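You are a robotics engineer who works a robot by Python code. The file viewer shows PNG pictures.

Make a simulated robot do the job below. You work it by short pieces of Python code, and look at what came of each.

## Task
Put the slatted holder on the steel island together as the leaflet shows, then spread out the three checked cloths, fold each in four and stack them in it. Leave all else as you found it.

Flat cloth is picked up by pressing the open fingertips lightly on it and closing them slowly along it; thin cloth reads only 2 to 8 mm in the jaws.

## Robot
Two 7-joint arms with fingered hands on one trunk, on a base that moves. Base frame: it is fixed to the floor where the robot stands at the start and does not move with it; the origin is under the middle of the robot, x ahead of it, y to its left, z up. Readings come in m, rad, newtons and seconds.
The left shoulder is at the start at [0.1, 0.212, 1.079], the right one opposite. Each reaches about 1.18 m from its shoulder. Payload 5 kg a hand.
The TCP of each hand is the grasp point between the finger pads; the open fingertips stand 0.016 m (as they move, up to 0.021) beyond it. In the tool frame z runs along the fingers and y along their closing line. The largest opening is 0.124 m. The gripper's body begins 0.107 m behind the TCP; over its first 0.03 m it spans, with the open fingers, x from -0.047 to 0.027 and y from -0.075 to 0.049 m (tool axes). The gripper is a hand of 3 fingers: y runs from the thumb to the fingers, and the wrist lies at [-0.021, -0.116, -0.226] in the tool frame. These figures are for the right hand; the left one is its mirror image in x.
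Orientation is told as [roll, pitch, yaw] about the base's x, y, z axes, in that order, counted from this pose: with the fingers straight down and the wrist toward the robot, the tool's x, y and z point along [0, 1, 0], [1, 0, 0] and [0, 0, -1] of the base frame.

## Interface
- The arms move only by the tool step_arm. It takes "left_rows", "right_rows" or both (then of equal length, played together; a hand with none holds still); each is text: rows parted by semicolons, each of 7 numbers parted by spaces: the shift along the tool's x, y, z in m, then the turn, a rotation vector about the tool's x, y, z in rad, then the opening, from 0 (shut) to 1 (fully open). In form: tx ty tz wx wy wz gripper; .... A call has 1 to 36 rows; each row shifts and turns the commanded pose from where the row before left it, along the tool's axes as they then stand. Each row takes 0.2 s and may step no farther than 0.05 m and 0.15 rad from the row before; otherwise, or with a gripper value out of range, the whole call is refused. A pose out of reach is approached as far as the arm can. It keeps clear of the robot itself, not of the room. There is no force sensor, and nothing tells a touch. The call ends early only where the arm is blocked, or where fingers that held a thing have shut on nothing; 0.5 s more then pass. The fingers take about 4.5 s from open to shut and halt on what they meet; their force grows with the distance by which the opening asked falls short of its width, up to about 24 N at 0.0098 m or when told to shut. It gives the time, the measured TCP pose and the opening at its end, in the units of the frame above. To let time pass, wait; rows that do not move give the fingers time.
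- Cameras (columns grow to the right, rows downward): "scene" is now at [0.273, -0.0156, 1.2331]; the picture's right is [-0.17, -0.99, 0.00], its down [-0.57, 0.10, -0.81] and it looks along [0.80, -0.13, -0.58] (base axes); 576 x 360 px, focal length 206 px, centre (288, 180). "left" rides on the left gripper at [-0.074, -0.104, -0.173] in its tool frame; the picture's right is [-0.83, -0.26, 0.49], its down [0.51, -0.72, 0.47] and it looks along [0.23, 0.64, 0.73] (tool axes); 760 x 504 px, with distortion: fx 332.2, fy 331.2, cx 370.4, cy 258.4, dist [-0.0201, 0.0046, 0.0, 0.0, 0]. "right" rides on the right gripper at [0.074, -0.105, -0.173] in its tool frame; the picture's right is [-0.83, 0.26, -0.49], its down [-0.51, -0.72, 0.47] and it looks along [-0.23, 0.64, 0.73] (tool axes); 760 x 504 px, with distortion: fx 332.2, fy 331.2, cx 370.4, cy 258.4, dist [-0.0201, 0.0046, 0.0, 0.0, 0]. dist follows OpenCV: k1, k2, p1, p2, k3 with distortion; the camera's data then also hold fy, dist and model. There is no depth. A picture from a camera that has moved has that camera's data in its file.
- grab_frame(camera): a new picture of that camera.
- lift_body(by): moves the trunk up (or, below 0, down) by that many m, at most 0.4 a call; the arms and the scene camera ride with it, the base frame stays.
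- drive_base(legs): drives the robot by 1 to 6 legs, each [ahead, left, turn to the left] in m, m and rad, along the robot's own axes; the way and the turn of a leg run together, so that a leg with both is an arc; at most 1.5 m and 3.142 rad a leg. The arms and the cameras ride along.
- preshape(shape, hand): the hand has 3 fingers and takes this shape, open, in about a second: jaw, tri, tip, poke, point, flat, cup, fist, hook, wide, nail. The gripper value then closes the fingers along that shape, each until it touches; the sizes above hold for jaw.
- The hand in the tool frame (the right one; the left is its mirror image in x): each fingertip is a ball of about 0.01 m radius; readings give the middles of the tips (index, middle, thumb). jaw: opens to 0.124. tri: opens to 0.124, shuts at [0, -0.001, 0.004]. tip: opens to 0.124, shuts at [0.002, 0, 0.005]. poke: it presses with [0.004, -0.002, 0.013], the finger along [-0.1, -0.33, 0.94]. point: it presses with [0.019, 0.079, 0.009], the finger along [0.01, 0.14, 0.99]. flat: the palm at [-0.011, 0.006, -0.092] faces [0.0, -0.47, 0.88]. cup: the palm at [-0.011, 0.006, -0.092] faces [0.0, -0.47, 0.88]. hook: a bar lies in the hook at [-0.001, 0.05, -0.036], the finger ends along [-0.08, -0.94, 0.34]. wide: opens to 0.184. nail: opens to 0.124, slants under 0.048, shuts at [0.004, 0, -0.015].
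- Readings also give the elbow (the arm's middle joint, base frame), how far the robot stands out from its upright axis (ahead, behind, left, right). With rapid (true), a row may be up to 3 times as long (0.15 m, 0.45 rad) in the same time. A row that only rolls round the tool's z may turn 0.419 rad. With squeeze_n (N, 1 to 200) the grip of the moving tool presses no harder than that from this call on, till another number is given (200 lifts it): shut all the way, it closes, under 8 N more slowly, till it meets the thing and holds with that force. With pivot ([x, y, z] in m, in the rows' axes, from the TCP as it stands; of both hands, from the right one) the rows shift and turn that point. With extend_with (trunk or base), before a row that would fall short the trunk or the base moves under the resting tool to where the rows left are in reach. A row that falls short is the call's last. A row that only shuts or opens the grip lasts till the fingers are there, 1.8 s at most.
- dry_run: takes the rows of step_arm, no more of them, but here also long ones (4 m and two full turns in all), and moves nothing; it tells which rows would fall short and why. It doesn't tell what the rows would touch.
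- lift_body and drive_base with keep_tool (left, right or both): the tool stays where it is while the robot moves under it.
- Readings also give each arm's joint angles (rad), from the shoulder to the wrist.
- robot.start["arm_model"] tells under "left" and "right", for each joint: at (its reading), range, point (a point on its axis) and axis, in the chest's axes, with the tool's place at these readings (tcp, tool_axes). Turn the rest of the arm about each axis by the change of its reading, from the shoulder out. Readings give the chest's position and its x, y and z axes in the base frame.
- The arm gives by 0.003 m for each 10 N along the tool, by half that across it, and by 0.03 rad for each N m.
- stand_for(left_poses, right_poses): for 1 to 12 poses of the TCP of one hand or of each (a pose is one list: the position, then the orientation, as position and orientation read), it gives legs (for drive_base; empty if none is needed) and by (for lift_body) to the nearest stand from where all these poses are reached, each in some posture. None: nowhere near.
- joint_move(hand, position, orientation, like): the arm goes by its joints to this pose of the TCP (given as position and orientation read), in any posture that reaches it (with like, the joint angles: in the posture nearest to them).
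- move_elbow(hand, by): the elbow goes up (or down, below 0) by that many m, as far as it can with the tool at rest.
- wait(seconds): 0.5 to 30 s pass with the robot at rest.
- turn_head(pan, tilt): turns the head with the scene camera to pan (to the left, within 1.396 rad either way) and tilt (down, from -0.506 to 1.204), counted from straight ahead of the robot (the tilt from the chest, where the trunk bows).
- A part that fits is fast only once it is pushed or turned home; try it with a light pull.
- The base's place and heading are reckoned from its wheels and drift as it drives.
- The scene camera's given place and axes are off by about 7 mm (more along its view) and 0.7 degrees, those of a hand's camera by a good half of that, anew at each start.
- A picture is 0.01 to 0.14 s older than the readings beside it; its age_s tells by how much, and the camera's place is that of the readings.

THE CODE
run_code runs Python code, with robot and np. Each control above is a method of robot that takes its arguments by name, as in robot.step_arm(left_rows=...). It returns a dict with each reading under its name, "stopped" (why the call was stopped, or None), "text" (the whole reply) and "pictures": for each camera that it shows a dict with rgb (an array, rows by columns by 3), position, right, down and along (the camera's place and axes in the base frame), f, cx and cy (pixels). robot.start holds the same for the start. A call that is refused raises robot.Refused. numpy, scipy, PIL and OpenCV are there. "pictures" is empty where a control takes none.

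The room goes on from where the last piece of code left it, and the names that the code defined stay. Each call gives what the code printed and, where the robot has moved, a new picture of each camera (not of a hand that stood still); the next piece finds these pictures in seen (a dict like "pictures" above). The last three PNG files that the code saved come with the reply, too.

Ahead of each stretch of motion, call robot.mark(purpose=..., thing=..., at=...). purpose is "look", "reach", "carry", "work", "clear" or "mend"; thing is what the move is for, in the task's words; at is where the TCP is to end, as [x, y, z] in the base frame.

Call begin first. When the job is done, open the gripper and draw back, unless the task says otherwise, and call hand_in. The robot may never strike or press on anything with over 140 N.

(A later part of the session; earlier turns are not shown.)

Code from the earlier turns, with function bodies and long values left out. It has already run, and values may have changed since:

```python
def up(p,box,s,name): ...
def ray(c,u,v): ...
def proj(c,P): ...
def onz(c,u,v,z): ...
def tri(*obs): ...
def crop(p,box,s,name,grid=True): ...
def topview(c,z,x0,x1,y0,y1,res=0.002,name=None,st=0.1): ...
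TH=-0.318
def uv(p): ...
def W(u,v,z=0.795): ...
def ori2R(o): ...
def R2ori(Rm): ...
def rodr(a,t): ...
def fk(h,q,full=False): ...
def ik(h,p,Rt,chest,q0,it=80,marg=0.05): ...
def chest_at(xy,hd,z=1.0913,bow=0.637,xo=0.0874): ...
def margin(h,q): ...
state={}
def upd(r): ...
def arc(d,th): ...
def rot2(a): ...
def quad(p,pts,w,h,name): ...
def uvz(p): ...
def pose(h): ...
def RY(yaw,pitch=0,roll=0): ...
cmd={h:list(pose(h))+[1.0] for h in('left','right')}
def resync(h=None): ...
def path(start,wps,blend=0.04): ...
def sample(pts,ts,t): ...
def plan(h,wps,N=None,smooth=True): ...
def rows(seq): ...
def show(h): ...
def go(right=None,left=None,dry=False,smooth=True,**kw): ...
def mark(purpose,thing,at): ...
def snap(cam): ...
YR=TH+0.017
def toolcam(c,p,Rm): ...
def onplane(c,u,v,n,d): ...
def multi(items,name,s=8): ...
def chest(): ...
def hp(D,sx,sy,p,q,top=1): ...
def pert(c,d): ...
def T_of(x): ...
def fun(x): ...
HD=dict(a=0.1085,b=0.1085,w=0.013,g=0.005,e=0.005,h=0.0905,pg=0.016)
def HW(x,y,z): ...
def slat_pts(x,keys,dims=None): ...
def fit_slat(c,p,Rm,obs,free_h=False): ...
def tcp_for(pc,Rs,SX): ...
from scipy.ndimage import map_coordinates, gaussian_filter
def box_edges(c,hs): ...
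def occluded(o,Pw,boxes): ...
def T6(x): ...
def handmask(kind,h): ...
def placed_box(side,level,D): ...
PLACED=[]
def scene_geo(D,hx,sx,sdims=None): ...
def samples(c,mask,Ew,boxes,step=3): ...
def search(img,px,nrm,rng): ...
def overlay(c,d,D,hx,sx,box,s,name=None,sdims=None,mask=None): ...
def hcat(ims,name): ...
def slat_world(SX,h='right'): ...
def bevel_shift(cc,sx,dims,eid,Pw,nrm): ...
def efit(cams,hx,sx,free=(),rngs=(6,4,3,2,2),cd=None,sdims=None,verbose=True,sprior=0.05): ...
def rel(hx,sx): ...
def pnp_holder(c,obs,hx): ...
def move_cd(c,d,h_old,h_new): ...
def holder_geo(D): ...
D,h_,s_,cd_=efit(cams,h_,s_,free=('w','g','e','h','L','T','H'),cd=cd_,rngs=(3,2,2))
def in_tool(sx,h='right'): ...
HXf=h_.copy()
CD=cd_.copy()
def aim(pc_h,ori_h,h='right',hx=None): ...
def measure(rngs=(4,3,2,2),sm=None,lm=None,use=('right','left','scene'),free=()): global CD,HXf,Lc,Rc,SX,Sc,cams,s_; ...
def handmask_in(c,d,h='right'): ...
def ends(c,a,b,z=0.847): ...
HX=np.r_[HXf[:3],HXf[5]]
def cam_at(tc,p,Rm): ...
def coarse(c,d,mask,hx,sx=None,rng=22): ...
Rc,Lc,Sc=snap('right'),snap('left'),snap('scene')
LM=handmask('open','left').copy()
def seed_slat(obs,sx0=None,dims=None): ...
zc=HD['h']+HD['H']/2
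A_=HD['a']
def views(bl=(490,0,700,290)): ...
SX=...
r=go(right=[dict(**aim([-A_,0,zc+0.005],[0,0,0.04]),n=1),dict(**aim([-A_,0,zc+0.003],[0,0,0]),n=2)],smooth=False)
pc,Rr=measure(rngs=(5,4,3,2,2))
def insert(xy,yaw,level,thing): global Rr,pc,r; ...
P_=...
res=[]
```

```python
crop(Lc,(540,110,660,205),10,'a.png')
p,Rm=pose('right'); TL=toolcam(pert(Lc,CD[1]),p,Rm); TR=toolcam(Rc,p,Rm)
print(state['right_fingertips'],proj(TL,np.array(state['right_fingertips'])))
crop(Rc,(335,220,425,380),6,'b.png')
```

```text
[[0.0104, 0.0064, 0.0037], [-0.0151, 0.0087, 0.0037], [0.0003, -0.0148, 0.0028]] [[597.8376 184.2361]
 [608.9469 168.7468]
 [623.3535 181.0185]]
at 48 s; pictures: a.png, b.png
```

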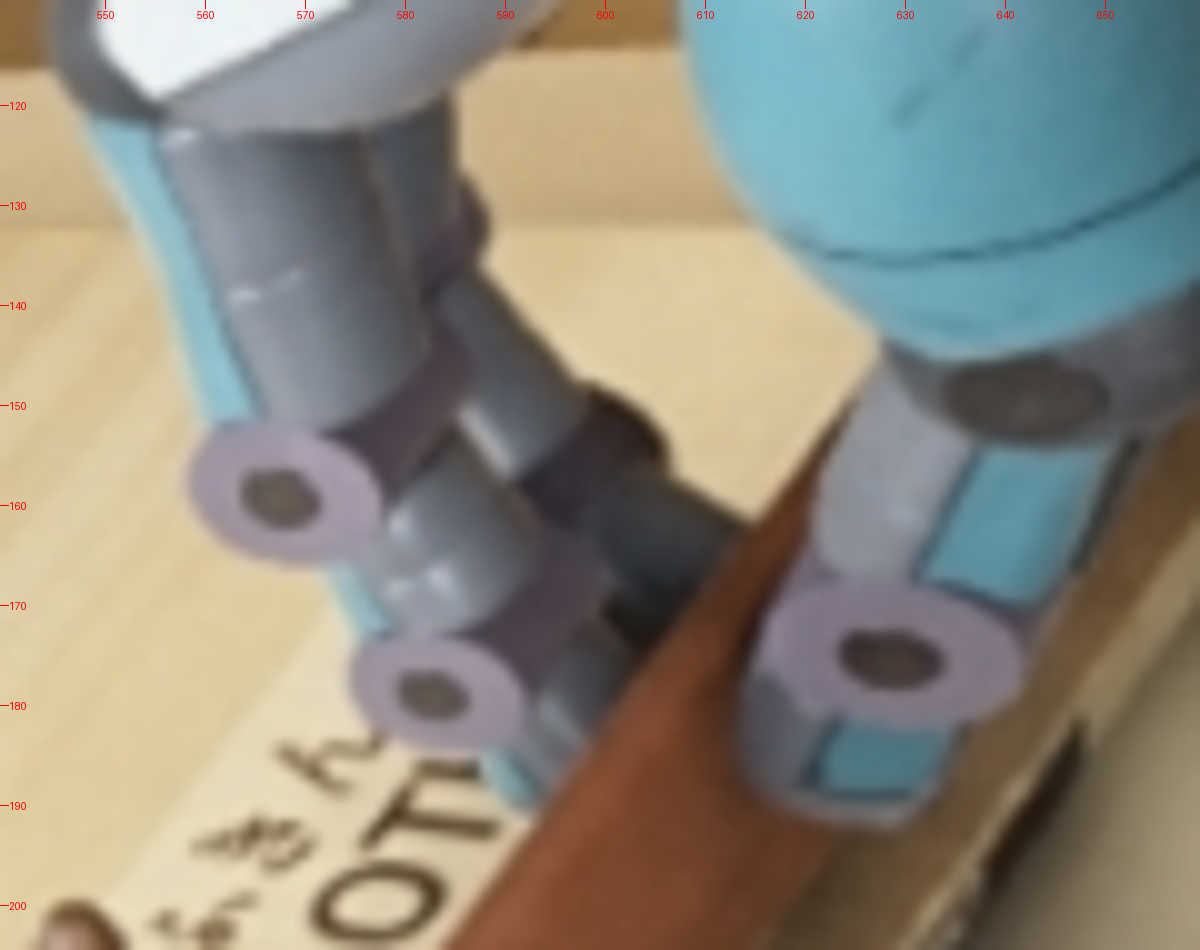

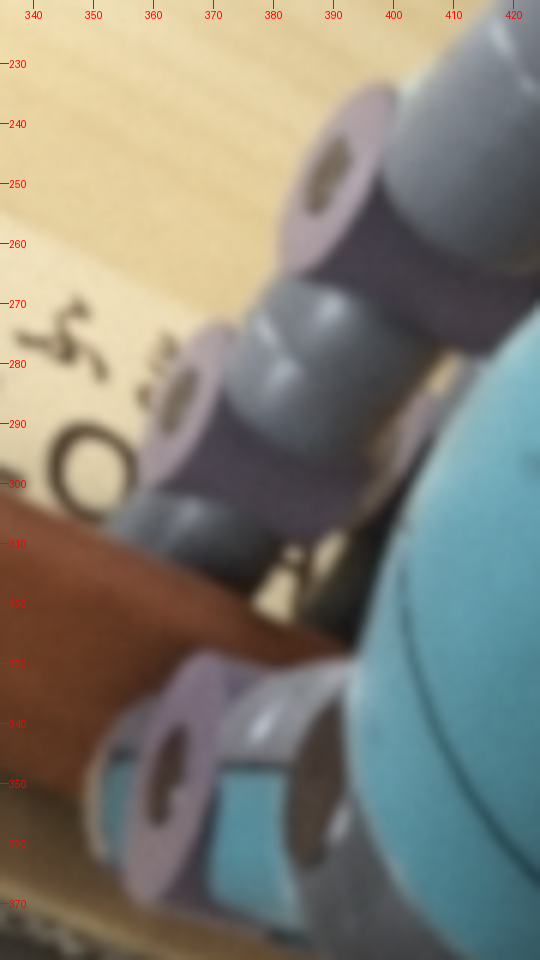

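```python
for n,a,b in [('PIP',(567.5,159.3),(389,249)),('DIP',(582.7,179),(364,286.5)),('IP',(628.7,175.5),(362,349))]:
    print(n,tri((TL,*a),(TR,*b)))
ch=chest_at(W(-0.03,-0.29)[:2],TH+0.85)
for k,(u,v,z,yaw) in P_.items():
    q,e,el=ik('right',W(u,v,z),RY(TH+yaw),ch,[2.4,0.6,-1.8,1.6,-1.8,1.5,np.clip(-1.2-yaw,-2.9,2.9)],marg=0.04); print(k,round(e,3),q.round(2),uvz(el))
print(ik('left',*pose('left'),ch,state['left_joint angles']))
print(uv(state['robot x, y, heading'][:2]),state['robot x, y, heading'][2]-TH)
```

```text
PIP (array([ 0.0214,  0.0285, -0.0383]), [0.0002, 0.0002])
DIP (array([ 0.0187,  0.0169, -0.0093]), [0.0002, 0.0002])
IP (array([ 0.0106, -0.0262, -0.0172]), [0.0, 0.0])
dxp 0.068 [ 2.79  0.99 -2.42  1.77 -1.57  0.51 -2.96] [ 0.6533 -0.4192  1.2125]
dxm 0.0 [ 2.43  0.57 -2.04  1.16 -1.39  1.97 -0.22] [ 0.6441 -0.1955  1.1573]
l1 0.0 [ 2.43  0.67 -1.93  1.59 -2.04  1.49 -1.32] [ 0.6574 -0.2384  1.1546]
d3 0.0 [ 2.39  0.67 -1.92  1.32 -2.03  1.36 -1.54] [ 0.6585 -0.2345  1.1399]
r2 0.0 [ 2.31  0.59 -1.89  0.94 -1.98  1.2  -1.79] [ 0.6497 -0.1952  1.1101]
r2h 0.0 [ 2.39  0.59 -1.87  0.94 -1.95  1.28 -1.86] [ 0.647  -0.1986  1.1459]
B 0.0 [ 2.52  0.2  -1.73  2.09 -1.63  1.92 -0.46] [ 0.5426 -0.0493  1.2184]
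Lp 0.0 [ 2.43  0.26 -1.53  2.04 -1.92  1.26 -1.98] [ 0.5662 -0.0633  1.183 ]
Rp 0.044 [ 2.34  0.42 -1.67  2.47 -2.08  1.33 -1.72] [ 0.6149 -0.1229  1.1372]
Rph 0.029 [ 2.53  0.46 -1.48  2.47 -1.78  1.34 -1.77] [ 0.6114 -0.1571  1.2236]
Lm 0.0 [ 2.37 -0.14 -1.66  1.33 -0.93  1.97  0.82] [0.4256 0.0639 1.1507]
Rm 0.0 [ 2.37  0.16 -1.61  2.02 -0.84  1.76  1.16] [ 0.5383 -0.0236  1.1572]
(array([ 1.361 ,  1.1199, -0.1205,  1.6479,  1.9976, -1.7511, -0.8612]), np.float64(2.919849556536394e-05), array([0.4244, 0.2202, 0.944 ]))
[-0.2245 -0.2723] 0.81
at 48 s; pictures: none, as the robot has not moved
```

```python
def drive_to(u,v,hd=None,keep=None):
    x,y,h=state['robot x, y, heading']; d=W(u,v)[:2]-np.array([x,y]); dh=0 if hd is None else TH+hd-h
    l=arc(rot2(-h)@d,dh); kw=dict(keep_tool=keep) if keep else {}
    r=upd(robot.drive_base(legs=[[float(l[0]),float(l[1]),float(dh)]],**kw)); resync()
    print('base',uv(state['robot x, y, heading'][:2]),state['robot x, y, heading'][2]-TH); show('right');show('left'); return r
p_=cmd['right'][0]
mark("clear","dark slat",p_+[0,0,0.11])
r=go(right=[dict(g=0.25,n=1)])
r=go(right=[dict(p=p_+[0,0,0.035],v=0.025),dict(p=W(0.14,0.19,0.97),R=RY(TH-0.3))])
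mark("reach","dark slat",W(0.802,0.104,0.84))
r=drive_to(-0.03,-0.29,keep='left')
wp=[dict(p=W(0.72,0.125,0.95),R=RY(TH-1.45),g=0.25),dict(p=W(0.802,0.106,0.89),R=RY(TH-1.555),v=0.03)]
go(right=wp+[dict(p=W(0.802,0.106,0.835))],dry=True)
```

```text
right t 49.2 p [ 0.7598 -0.0447  0.8434] uv [0.069  0.1894] ori [-0.017 -0.021 -0.391] open 0.0324 err [0.0001 0.0007 0.0005] aerr [ 0.0008  0.0029 -0.0054] q [2.564, 0.054, -1.873, 2.079, -1.571, 1.801, -0.319]
right t 50.8 p [ 0.828  -0.0652  0.9705] uv [0.1402 0.1912] ori [ 0.     0.003 -0.621] open 0.0327 err [0.0006 0.0011 0.0005] aerr [ 0.0017  0.0024 -0.003 ] q [2.704, 0.213, -1.778, 1.988, -1.381, 1.906, -0.374]
base [-0.0251 -0.2859] 0.813
right t 55.4 p [ 1.0045 -0.1422  0.9703] uv [0.332  0.1733] ori [ 0.     0.002 -0.618] open 0.0327 err [0. 0. 0.] aerr [0. 0. 0.] q [2.705, 0.213, -1.778, 1.988, -1.381, 1.906, -0.374]
left t 55.4 p [0.837  0.2566 0.9996] uv [0.0482 0.4997] ori [ 0.    -0.199 -0.817] open 0.1237 err [0. 0. 0.] aerr [0. 0. 0.] q [1.255, 1.182, -0.03, 1.655, 2.028, -1.735, -0.878]
15 every row is in reach
right fingertips at the last pose, as now bent (base frame): [[1.432, -0.38, 0.83], [1.408, -0.373, 0.831], [1.439, -0.328, 0.832]]
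at 55 s; pictures: scene, right
```

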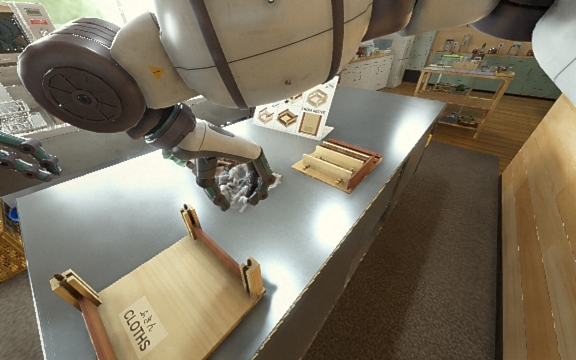

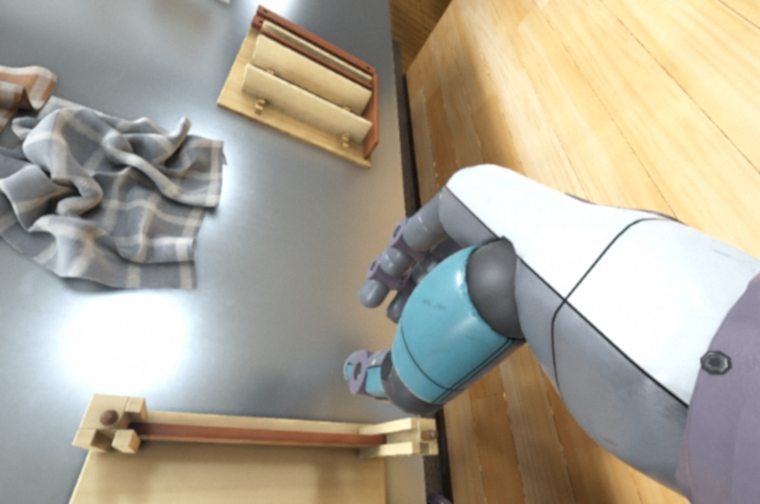

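```python
r=go(right=wp)
R9=snap('right'); crop(R9,(130,130,540,460),4,'a.png')
```

```text
right t 58.8 p [ 1.4297 -0.3543  0.8904] uv [0.8022 0.1048] ori [ 0.     0.002 -1.869] open 0.0327 err [-0.0002 -0.0012  0.0004] aerr [ 0.0019 -0.0006  0.004 ] q [2.519, 0.475, -2.131, 1.08, -1.319, 1.969, -0.321]
at 59 s; pictures: scene, right, a.png
```

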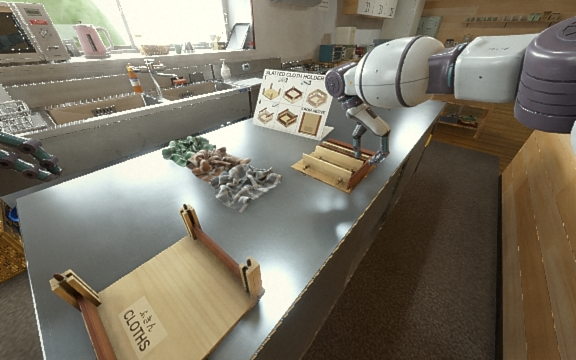

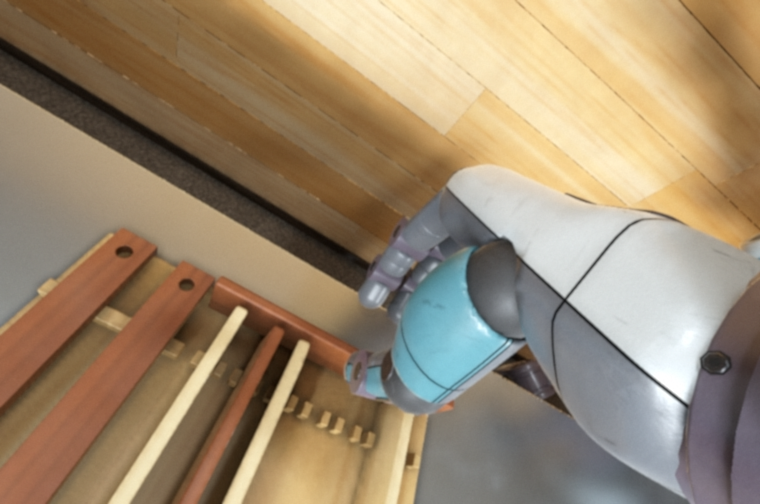

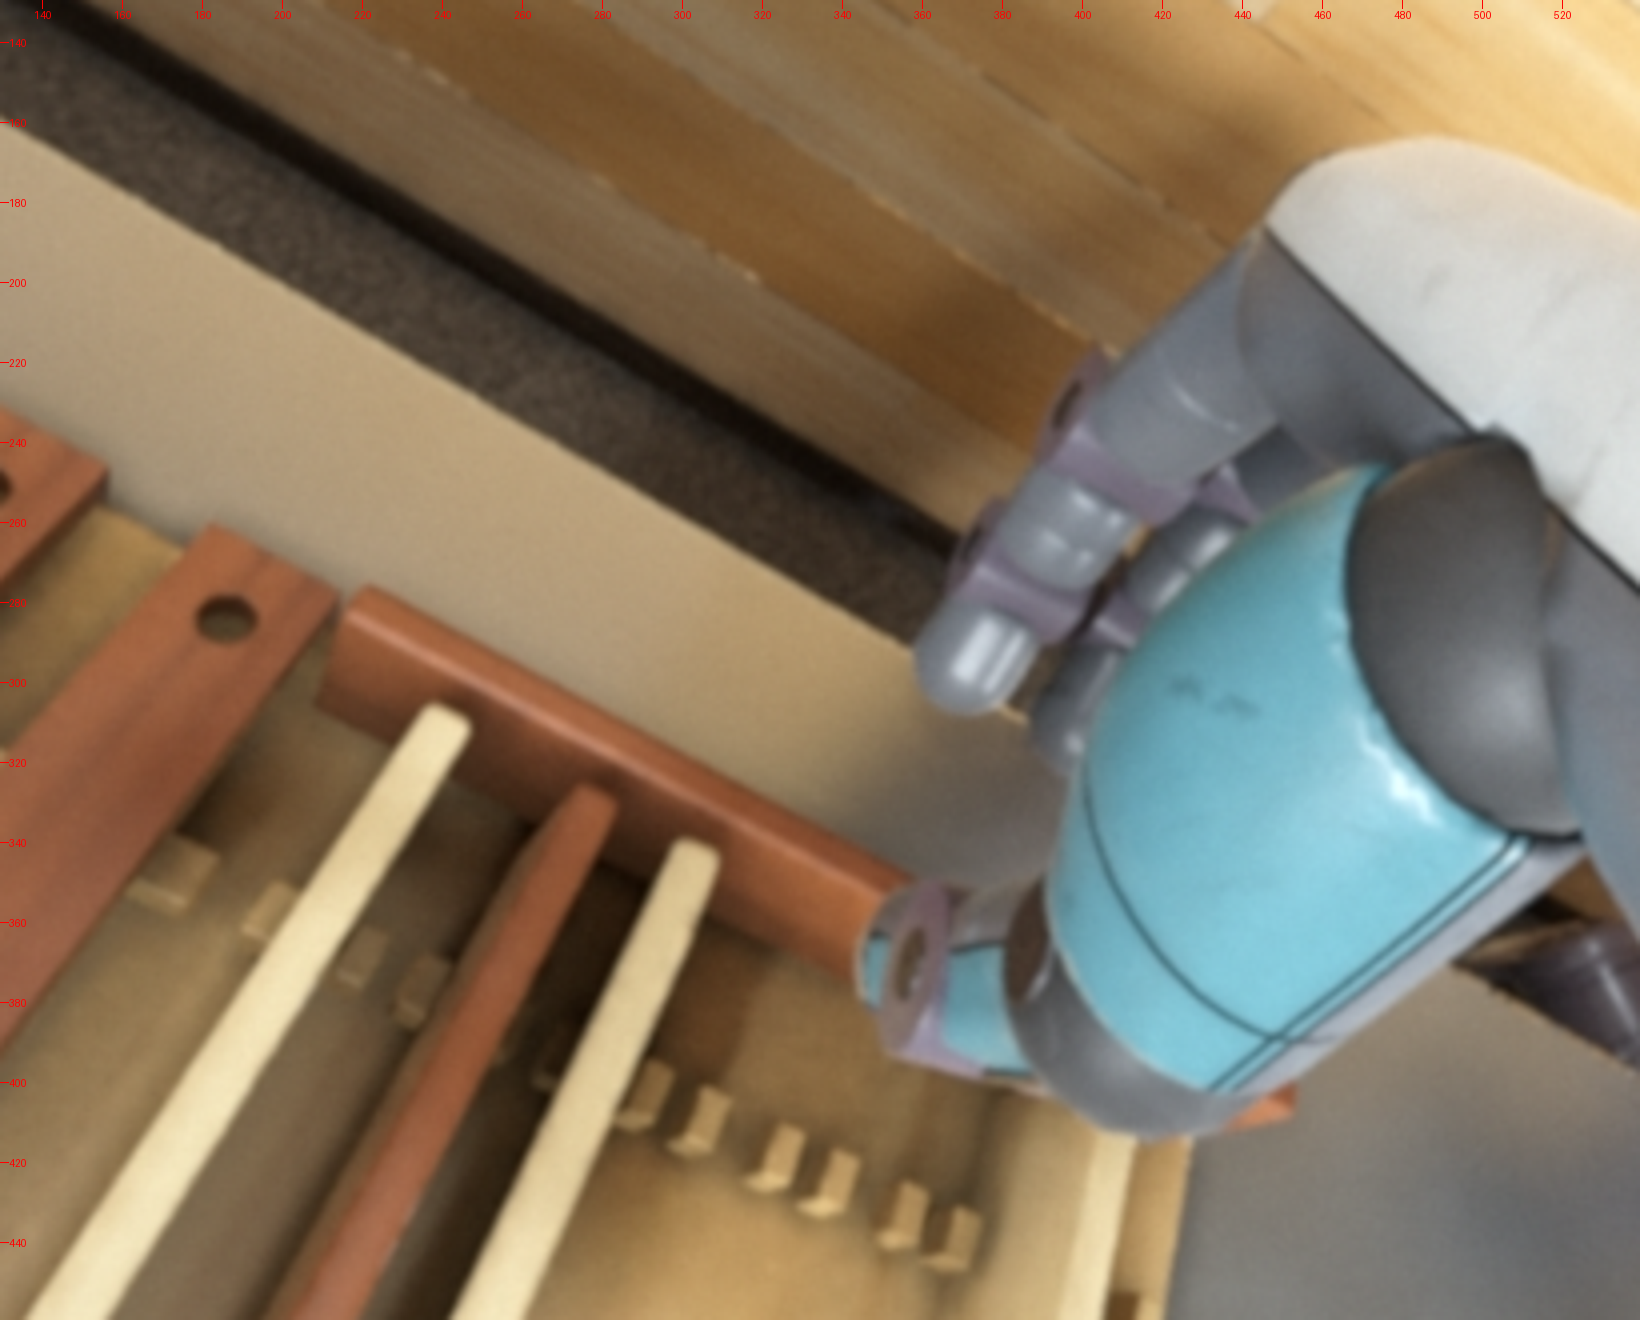

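```python
for z in (0.847,0.844,0.85):
    ends(R9,(218.5,279.5),(453.5,404),z)
    for n,a in dict(l3=(243,307.5),d3=(279.5,327),l2=(304.5,341)).items(): print(n,uv(onz(R9,*a,z)))
    print(' dirs',uv(onz(R9,147,460,z)),uv(onz(R9,207,460,z)),uv(onz(R9,252,460,z)))
for z in (0.818,0.822):
    print(z,[uv(onz(R9,*a,z)) for a in [(186,284),(124,251),(182,260),(214.5,278),(124,228),(157,247)]])
```

```text
[0.9014 0.1069] [0.6987 0.1039] mid [0.8    0.1054] len 0.2028 yaw -1.5561
l3 [0.8782 0.1159]
d3 [0.8509 0.1158]
l2 [0.8311 0.1162]
 dirs [0.8772 0.2081] [0.8514 0.1989] [0.8296 0.1911]
[0.9018 0.1055] [0.6962 0.1025] mid [0.799 0.104] len 0.2056 yaw -1.5561
l3 [0.8783 0.1146]
d3 [0.8506 0.1145]
l2 [0.8305 0.1149]
 dirs [0.8772 0.2081] [0.8511 0.1987] [0.829  0.1908]
[0.9011 0.1083] [0.7011 0.1054] mid [0.8011 0.1069] len 0.2 yaw -1.5561
l3 [0.8782 0.1172]
d3 [0.8512 0.1171]
l2 [0.8317 0.1175]
 dirs [0.8771 0.2081] [0.8517 0.199 ] [0.8303 0.1914]
0.818 [array([0.9211, 0.1082]), array([0.9664, 0.1085]), array([0.934 , 0.0936]), array([0.9081, 0.0937]), array([0.9778, 0.0937]), array([0.9529, 0.0942])]
0.822 [array([0.9203, 0.1099]), array([0.9649, 0.1101]), array([0.9331, 0.0955]), array([0.9075, 0.0955]), array([0.9761, 0.0956]), array([0.9516, 0.0961])]
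at 59 s; pictures: none, as the robot has not moved
```

```python
r=go(right=[dict(p=W(0.7995,0.106,0.86),R=RY(TH-1.56),g=0.2,v=0.02),dict(p=W(0.7995,0.106,0.838),v=0.011)],smooth=False)
r=go(right=[dict(g=0,n=1)])
print(state['right_fingertips'])
R9=snap('right'); crop(R9,(130,130,540,460),4,'a.png')
SX=np.array([0,0,0.0135,0.03,0,0])
pt,Rt=tcp_for(HW(0,-A_,zc+0.026),RY(HX[3]-np.pi/2),SX)
wr=[dict(p=W(0.7995,0.104,0.865),v=0.012),dict(p=W(0.785,0.10,0.915),v=0.025),dict(p=W(0.6,0.1,0.97)),dict(p=pt+[0,0,0.012],R=Rt),dict(p=pt,v=0.01)]
go(right=wr,dry=True)
```

```text
right t 60.1 p [ 1.4279 -0.3531  0.8377] uv [0.8001 0.1053] ori [ 0.     0.002 -1.878] open 0.0229 err [ 0.0003 -0.0008 -0.0003] aerr [ 0.0019 -0.0006  0.    ] q [2.468, 0.469, -2.155, 1.089, -1.316, 1.906, -0.291]
right t 61.6 p [ 1.4277 -0.3531  0.8381] uv [0.7999 0.1053] ori [ 0.     0.002 -1.878] open 0.0035 err [ 0.0001 -0.0008  0.0001] aerr [ 0.0019 -0.0006  0.    ] q [2.468, 0.469, -2.155, 1.089, -1.316, 1.906, -0.29]
[[0.0089, 0.0089, 0.0046], [-0.0148, 0.0101, 0.0049], [0.001, -0.0133, 0.0027]]
22 every row is in reach
right fingertips at the last pose, as now bent (base frame): [[0.833, -0.191, 0.954], [0.81, -0.185, 0.954], [0.831, -0.167, 0.955]]
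at 62 s; pictures: scene, right, a.png
```

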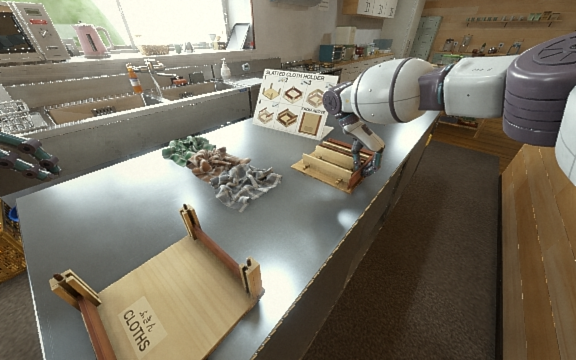

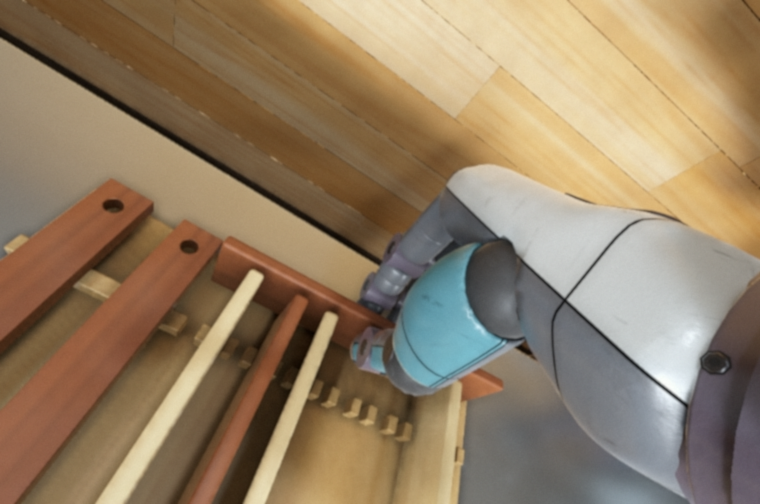

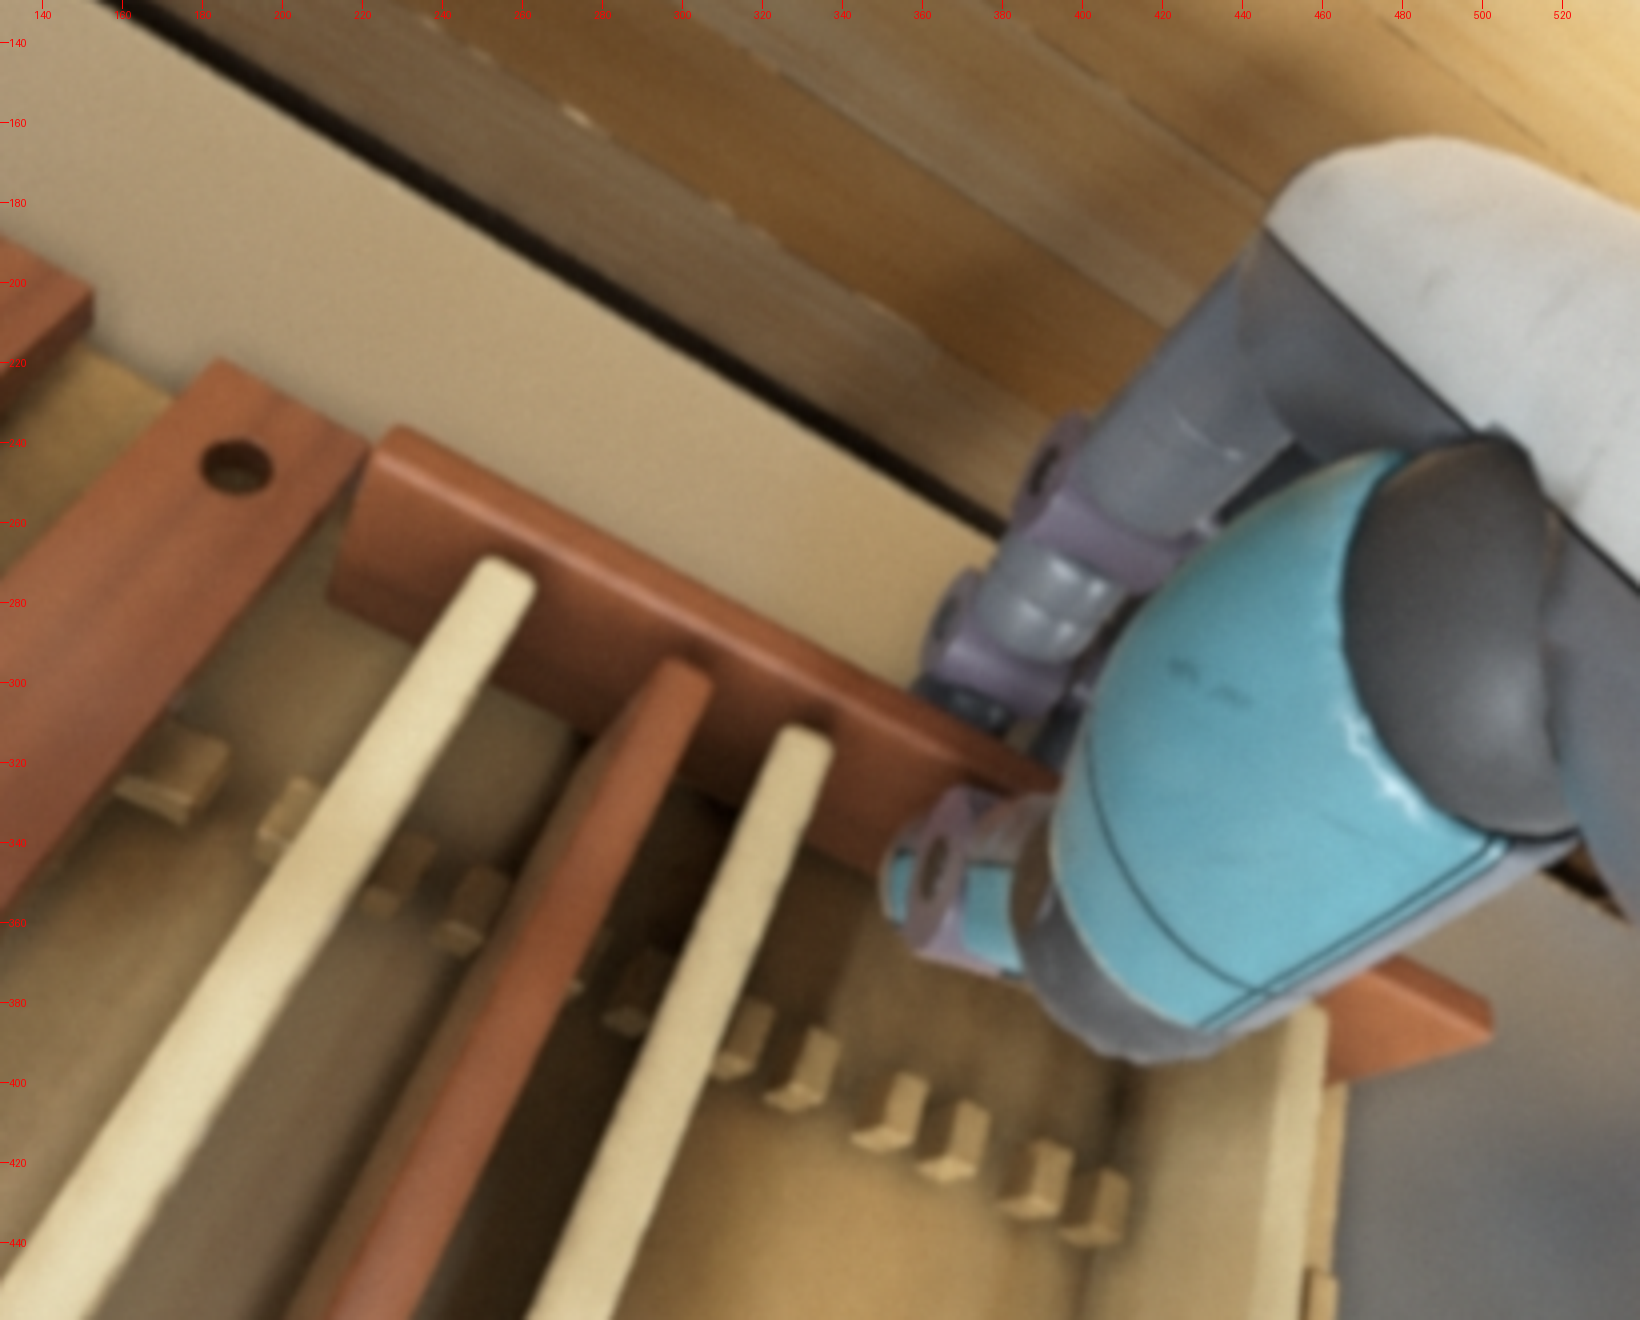

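```python
def slat_search(dims=None,sig=(0.003,0.002,0.004,0.05,0.03,0.04),iters=7,n=500):
    dims=np.array([HD['L'],HD['T'],HD['H']]) if dims is None else dims
    E=np.array(box_edges(np.zeros(3),dims/2-0.0004)); data=[]; p,Rm=pose('right')
    for c,d,mask in((Rc,CD[0],handmask('shut','right')),(Lc,CD[1],LM|handmask_in(Lc,CD[1]))):
        cc=pert(c,d); Ew,boxes,tag=scene_geo(HD,HXf,slat_world(SX),dims); ids,al=samples(cc,mask,Ew[tag==1],boxes,step=2)
        if len(ids)==0: continue
        Pl=E[ids,0]*(1-al[:,None])+E[ids,1]*al[:,None]; Es=Ew[tag==1]
        Pw=Es[ids,0]*(1-al[:,None])+Es[ids,1]*al[:,None]; px=proj(cc,Pw)
        t=proj(cc,Pw+1e-3*(Es[ids,1]-Es[ids,0]))-px; t/=np.linalg.norm(t,axis=1)[:,None]; nrm=np.stack([t[:,1],-t[:,0]],1)
        w=1/np.sqrt(np.bincount(ids,minlength=12)[ids]); gs=[]
        for sg in(2.5,1.2):
            gy,gx=np.gradient(gaussian_filter(c['rgb'].astype(float),(sg,sg,0)),axis=(0,1)); gs.append((gx*sg,gy*sg))
        data.append((toolcam(cc,p,Rm),Pl,nrm,w,gs))
    def score(x,k):
        Rs,ts=T6(x); s=0
        for tc,Pl,nrm,w,gs in data:
            px=proj(tc,Pl@Rs.T+ts); u=np.clip(np.round(px[:,0]).astype(int),0,759);v=np.clip(np.round(px[:,1]).astype(int),0,503); gx,gy=gs[k]
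            s+=(w*np.sqrt(np.minimum(np.linalg.norm(gx[v,u]*nrm[:,:1]+gy[v,u]*nrm[:,1:],axis=1),40))).sum()
        return s
    rs=np.random.default_rng(0); mu=SX.copy(); C=np.diag(np.array(sig)**2)
    for it in range(iters):
        X=rs.multivariate_normal(mu,C,n); sc_=np.array([score(x,int(it>=3)) for x in X]); el=X[np.argsort(-sc_)[:n//10]]
        C=(el-mu).T@(el-mu)/len(el); mu=el.mean(0)
    print('search',mu); return mu
def acquire(dims=None,use_scene=False):
    global Rc,Lc,Sc,HXf,CD,SX
    Rc,Lc,Sc=snap('right'),snap('left'),snap('scene'); sx=slat_world(SX)
    mR=handmask('shut','right'); mL=LM|handmask_in(Lc,CD[1]); h0=HXf.copy()
    HXf=HXf.copy(); HXf[:3]+=coarse(Rc,CD[0],mR,HXf,sx,rng=16)
    for i,c,m in((1,Lc,mL),(2,Sc,handmask_in(Sc,CD[2]))):
        CD[i]=move_cd(c,CD[i],h0,HXf); CD[i,:3]-=coarse(c,CD[i],m,HXf,sx,rng=14 if i==1 else 8)
    SX=slat_search(dims)
mark("carry","dark slat",HW(0,-A_,0.036))
r=go(right=wr); print(state['right_fingertips'])
acquire(); pc,Rr=measure(rngs=(5,4,3,2,2))
views((380,0,700,290))
```

```text
right t 66.5 p [ 0.8273 -0.1791  0.959 ] uv [0.1752 0.0828] ori [ 0.006 -0.028 -1.875] open 0.003 err [ 0.0003 -0.0008  0.0001] aerr [ 0.0001 -0.0063  0.004 ] q [2.672, 0.08, -1.744, 1.944, -0.623, 1.689, 0.948]
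[[0.0081, 0.0092, 0.0052], [-0.016, 0.0104, 0.0051], [0.001, -0.0133, 0.0027]]
coarse (np.float64(4.455674460058422), 9, 7) 268
coarse (np.float64(4.4408477150103485), 4, 2) 393
coarse (np.float64(4.507363174732932), -3, 1) 146
search [-0.0004 -0.0014  0.0077  0.0391 -0.0072 -0.02  ]
n [341, 464, 189] rms 0.295 {}
holder [0.1674 0.1917 0.806 ] [-0.0033  0.0044  0.0097]
[[-0.      0.      0.      0.     -0.      0.    ]
 [ 0.0032  0.0014 -0.0016 -0.0119  0.0186 -0.0073]
 [-0.0026  0.0003 -0.0002 -0.0102  0.0086 -0.0033]]
SX [ 0.0004  0.0002  0.0125  0.0596 -0.015   0.0028]
slat in holder: centre [ 0.0066 -0.1101  0.1401] ori [-0.0052  0.0355 -1.5694]
 bottom end [ 0.1088 -0.1091  0.1171]
 bottom end [-0.0958 -0.1095  0.1182]
at 66 s; pictures: scene, right
```

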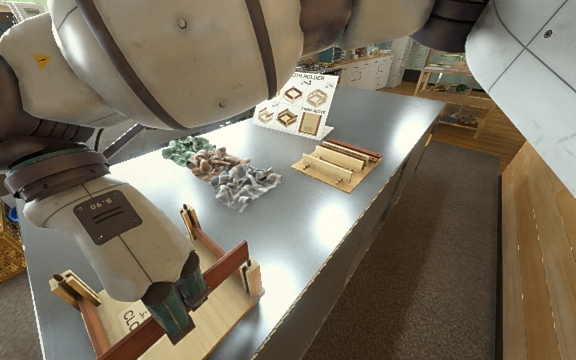

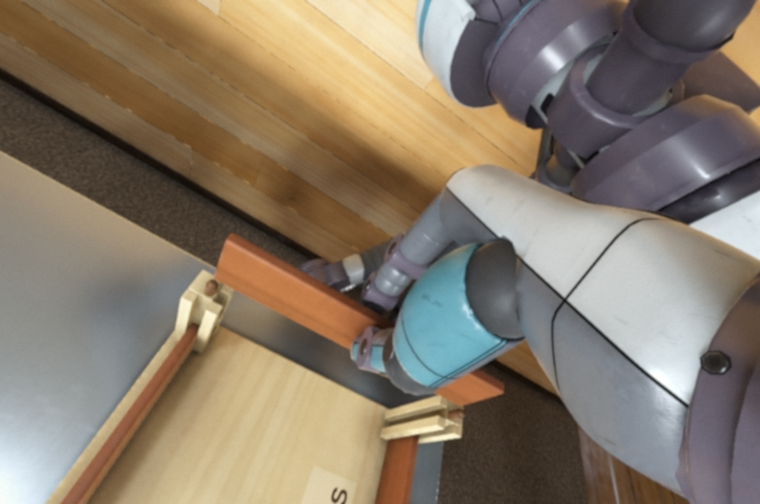

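```python
VN=[0]
def views(bl=(380,0,700,290),br=(160,200,540,460)):
    VN[0]+=1
    hcat([overlay(Rc,CD[0],HD,HXf,s_,br,3),overlay(Lc,CD[1],HD,HXf,s_,bl,3)],'v%d.png'%VN[0])
views((440,0,700,290))
```

```text
at 66 s; pictures: v1.png
```

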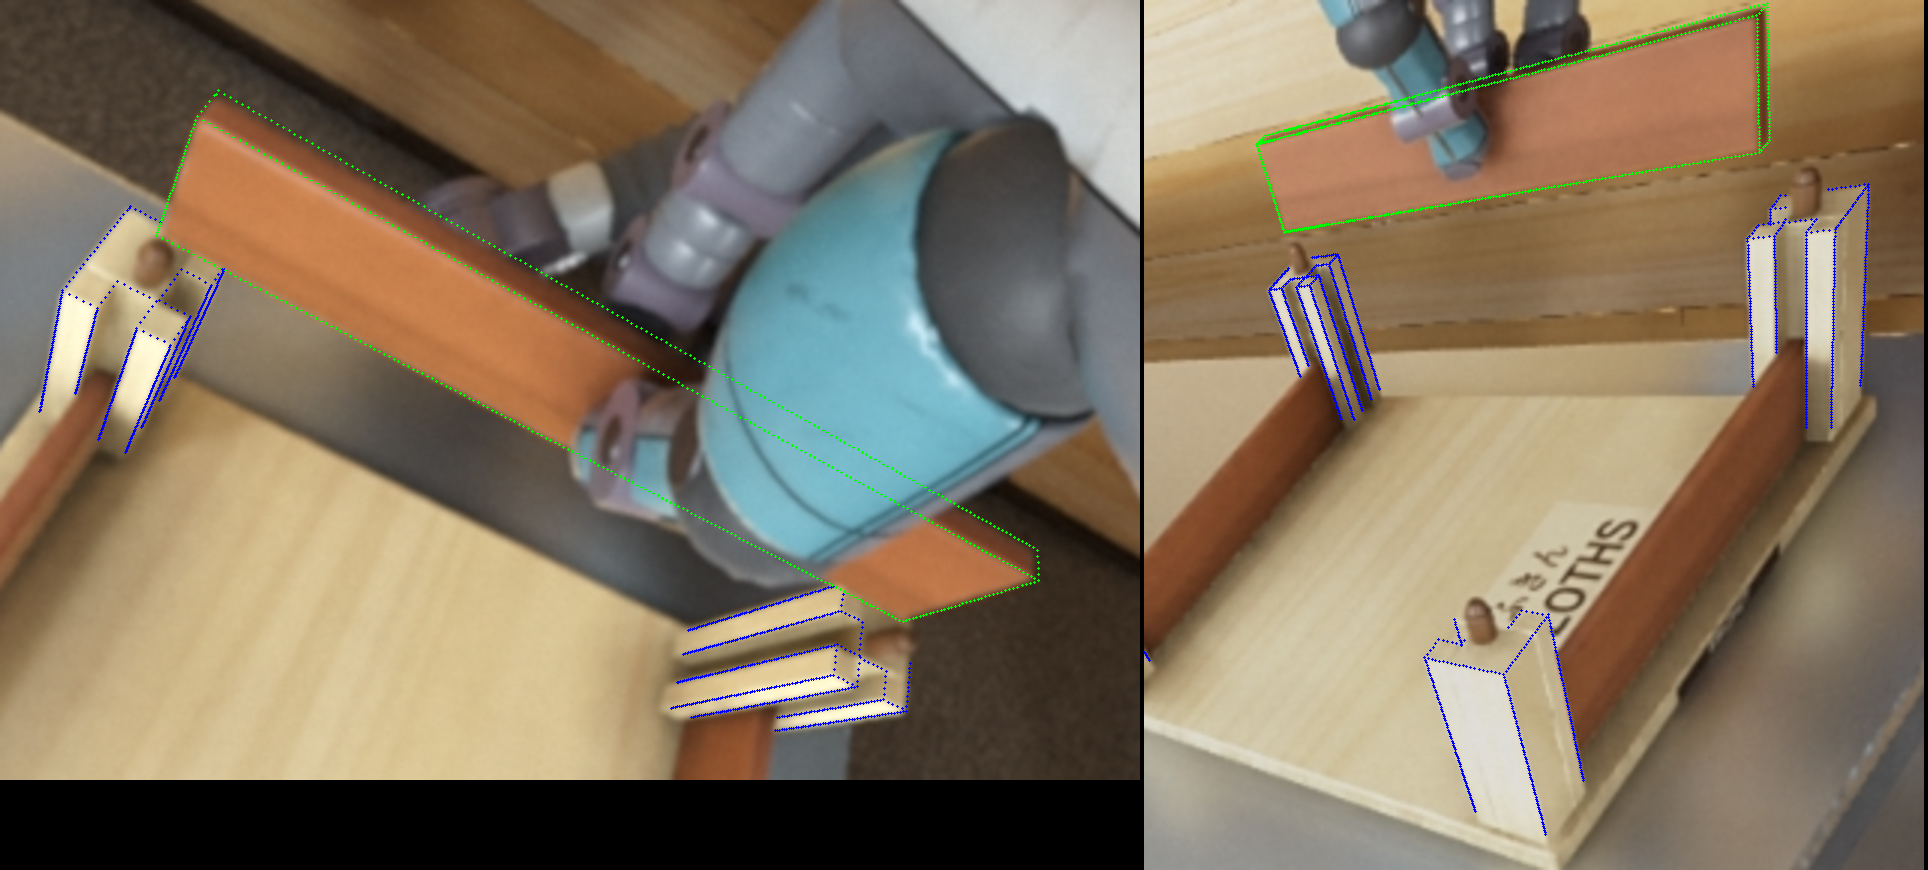

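```python
def lineup(xy,yaw):
    global r,pc,Rr
    r=go(right=[dict(**aim([xy[0],xy[1],zc+0.018],[0,0,yaw]),v=0.007),dict(**aim([xy[0],xy[1],zc+0.003],[0,0,yaw]),v=0.008)],smooth=False)
    print(state['right_fingertips']); old=SX.copy()
    pc,Rr=measure()
    Rt_=ori2R([0,0,yaw]); errs=[np.abs((pc+Rr@np.array([e_*0.1023,0,0.0225])-(np.array([xy[0],xy[1],zc+0.003])+Rt_@np.array([e_*0.1023,0,0.0225])))).max() for e_ in(1,-1)]
    ok=max(errs)<0.0022 and np.abs(old[4:]-SX[4:]).max()<0.012; print('ok',ok,errs); return ok
if lineup((0,-A_),-np.pi/2): insert((0,-A_),-np.pi/2,0,"dark slat")
views((440,0,700,290))
```

```text
right t 67.7 p [ 0.8216 -0.1761  0.9368] uv [0.1688 0.0839] ori [ 0.005 -0.068 -1.88 ] open 0.003 err [ 0.0004 -0.0018  0.0003] aerr [-0.0023  0.001   0.0004] q [2.637, 0.049, -1.77, 1.927, -0.627, 1.684, 0.955]
[[0.0081, 0.0092, 0.0052], [-0.016, 0.0104, 0.0051], [0.001, -0.0133, 0.0027]]
n [347, 461, 186] rms 0.285 {}
holder [0.1676 0.1916 0.8057] [-0.0024  0.0048  0.0079]
[[-0.     -0.      0.      0.     -0.      0.    ]
 [ 0.0043  0.0009 -0.0011 -0.0103  0.0193 -0.0091]
 [-0.0031  0.0003  0.0005 -0.0111  0.0102 -0.0068]]
SX [ 0.0002 -0.      0.0132  0.0702 -0.0141  0.0037]
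slat in holder: centre [ 0.0002 -0.109   0.1176] ori [-0.0047  0.0052 -1.5737]
 bottom end [ 0.1024 -0.1092  0.0946]
 bottom end [-0.1022 -0.1086  0.0956]
ok True [np.float64(0.0006854882850531874), np.float64(0.00032552938319675706)]
right t 68.7 p [ 0.8211 -0.1752  0.9261] uv [0.1681 0.0846] ori [ 0.005 -0.068 -1.88 ] open 0.003 err [ 0.0001 -0.0015  0.0005] aerr [ 0.0041  0.0038 -0.0025] q [2.623, 0.044, -1.78, 1.929, -0.641, 1.672, 0.955]
n [343, 442, 186] rms 0.282 {}
holder [0.1677 0.1918 0.806 ] [-0.0006  0.0035  0.0087]
[[-0.     -0.     -0.      0.     -0.      0.    ]
 [ 0.0038  0.0002 -0.0005 -0.0086  0.0185 -0.0082]
 [-0.0036 -0.      0.0009 -0.0108  0.0087 -0.0065]]
SX [ 0.0004  0.0001  0.0132  0.072  -0.0138  0.0039]
slat in holder: centre [-0.0004 -0.1083  0.1069] ori [-0.0053  0.0052 -1.5747]
 bottom end [ 0.1017 -0.1086  0.0839]
 bottom end [-0.1029 -0.1078  0.0849]
right t 70.5 p [ 0.8214 -0.1751  0.8425] uv [0.1683 0.0848] ori [ 0.007 -0.068 -1.88 ] open 0.0031 err [ 0.0004 -0.0014  0.0023] aerr [ 0.0034  0.0019 -0.0024] q [2.531, 0.007, -1.881, 1.934, -0.754, 1.58, 0.944]
n [347, 388, 210] rms 0.282 {}
holder [0.1674 0.1922 0.8066] [-0.0007  0.0046  0.0112]
[[-0.      0.     -0.      0.     -0.      0.    ]
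 [ 0.0027  0.0004  0.0002 -0.009   0.0184 -0.0057]
 [-0.0013 -0.0011 -0.0001 -0.007   0.0108 -0.0017]]
SX [ 0.0002  0.0005  0.0127  0.0666 -0.0126  0.0041]
slat in holder: centre [-0.0001 -0.1089  0.0231] ori [-0.0011 -0.     -1.5773]
 bottom end [ 0.1021 -0.1095  0.0005]
 bottom end [-0.1025 -0.1082  0.0007]
at 70 s; pictures: scene, right, v2.png
```

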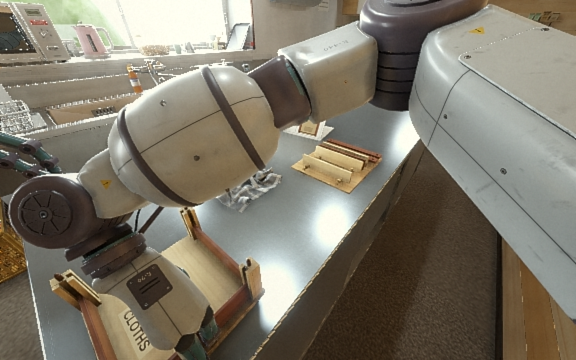

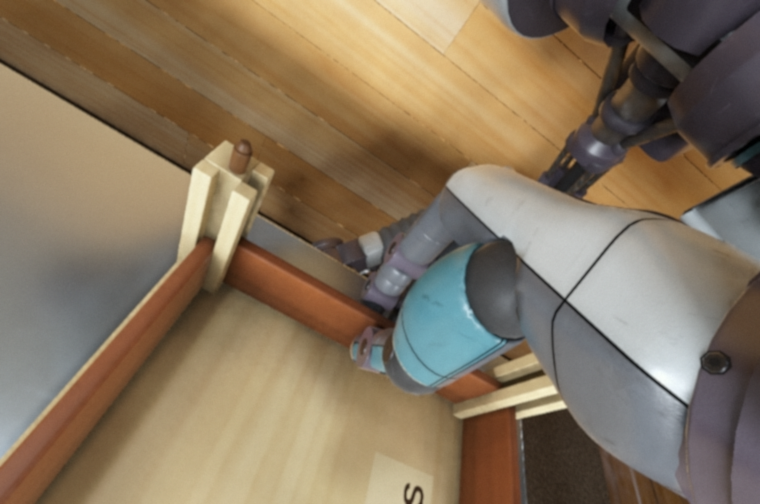

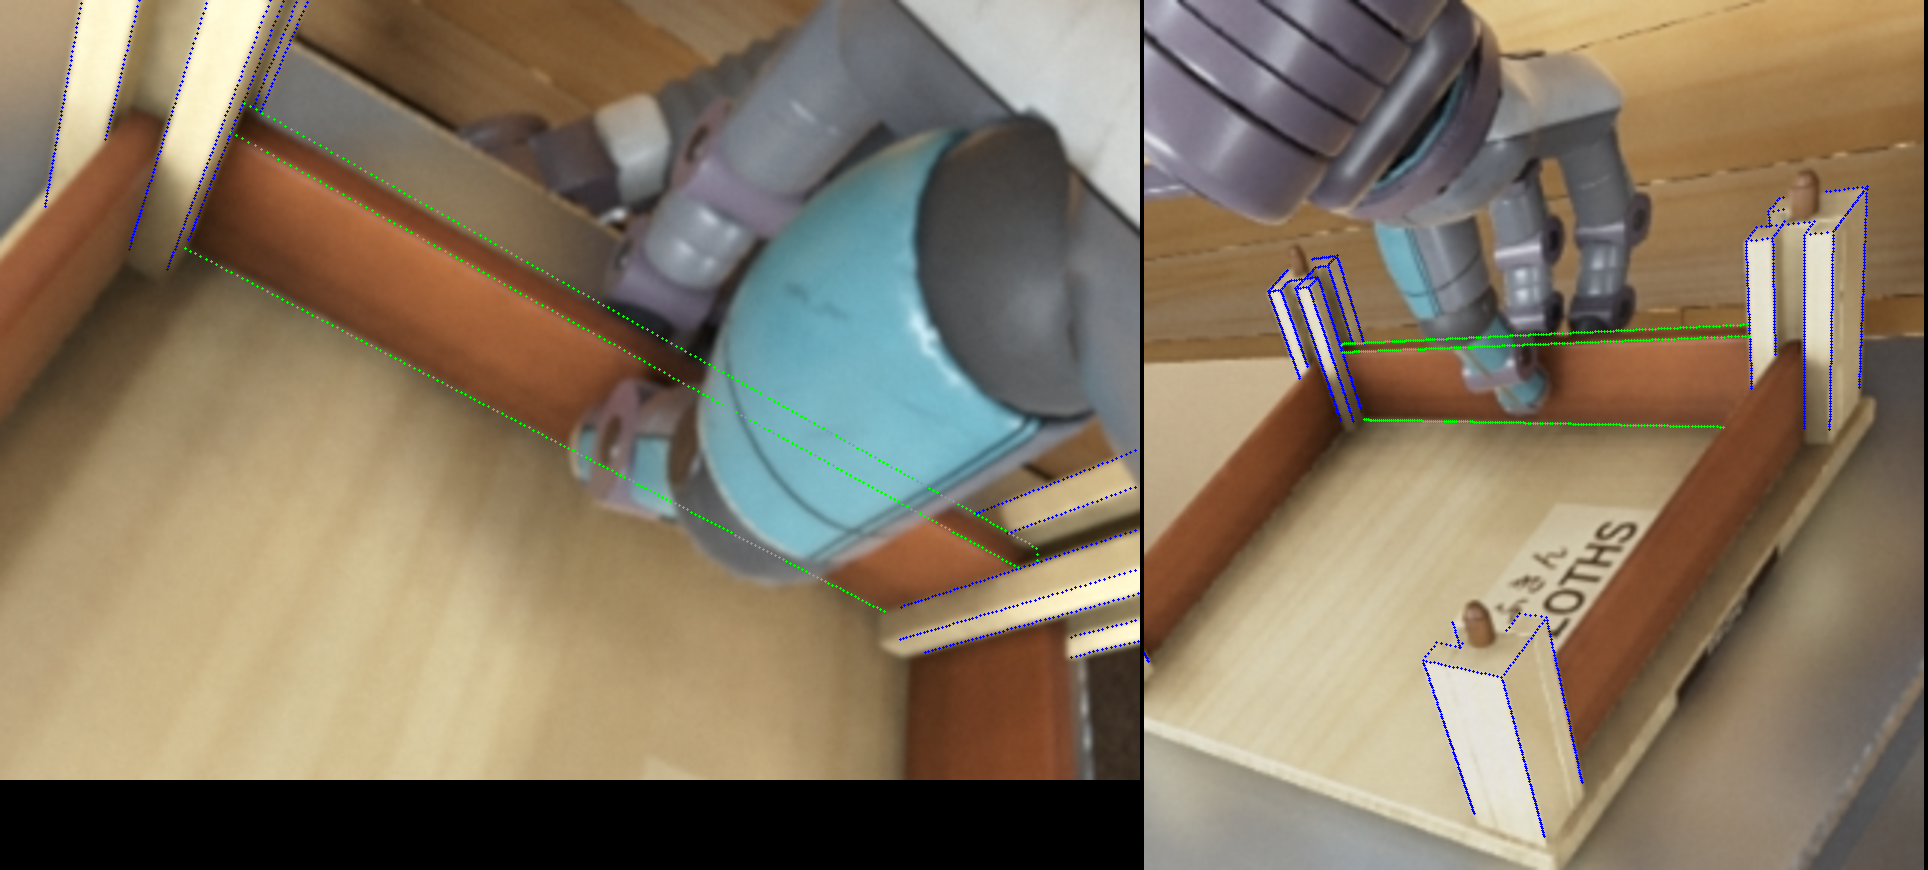

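```python
PLACED.append(('R',0)); HX=np.r_[HXf[:3],HXf[5]]
p_=cmd['right'][0]
mark("clear","dark slat",p_+[0,0,0.11])
r=go(right=[dict(g=0.16,n=1)])
mark("reach","dark slat",W(0.853,0.217,0.846))
wp=[dict(p=p_+[0,0,0.03],v=0.025),dict(p=W(0.19,0.10,0.95)),dict(p=W(0.34,0.15,0.955),R=RY(TH-1.1),g=0.13),dict(p=W(0.81,0.217,0.92),R=RY(YR,-0.03)),dict(p=W(0.851,0.217,0.875),v=0.025)]
r=go(right=wp)
print(state['right_fingertips'])
R9=snap('right'); crop(R9,(130,130,540,480),4,'a.png')
```

```text
right t 71.7 p [ 0.8213 -0.1747  0.8404] uv [0.1681 0.0851] ori [ 0.005 -0.068 -1.88 ] open 0.0202 err [ 0.0003 -0.001   0.0002] aerr [ 0.0041  0.0038 -0.0025] q [2.529, 0.007, -1.883, 1.936, -0.756, 1.576, 0.944]
right t 76.5 p [ 1.512  -0.2625  0.8753] uv [0.8516 0.2177] ori [ 0.    -0.028 -0.298] open 0.0166 err [0.0008 0.0005 0.0003] aerr [0.0006 0.0019 0.003 ] q [2.52, 0.571, -2.072, 1.316, -1.923, 1.293, -1.531]
[[0.0088, 0.0178, 0.0054], [-0.0156, 0.018, 0.0053], [0.0003, -0.0193, 0.0031]]
at 76 s; pictures: scene, right, a.png
```

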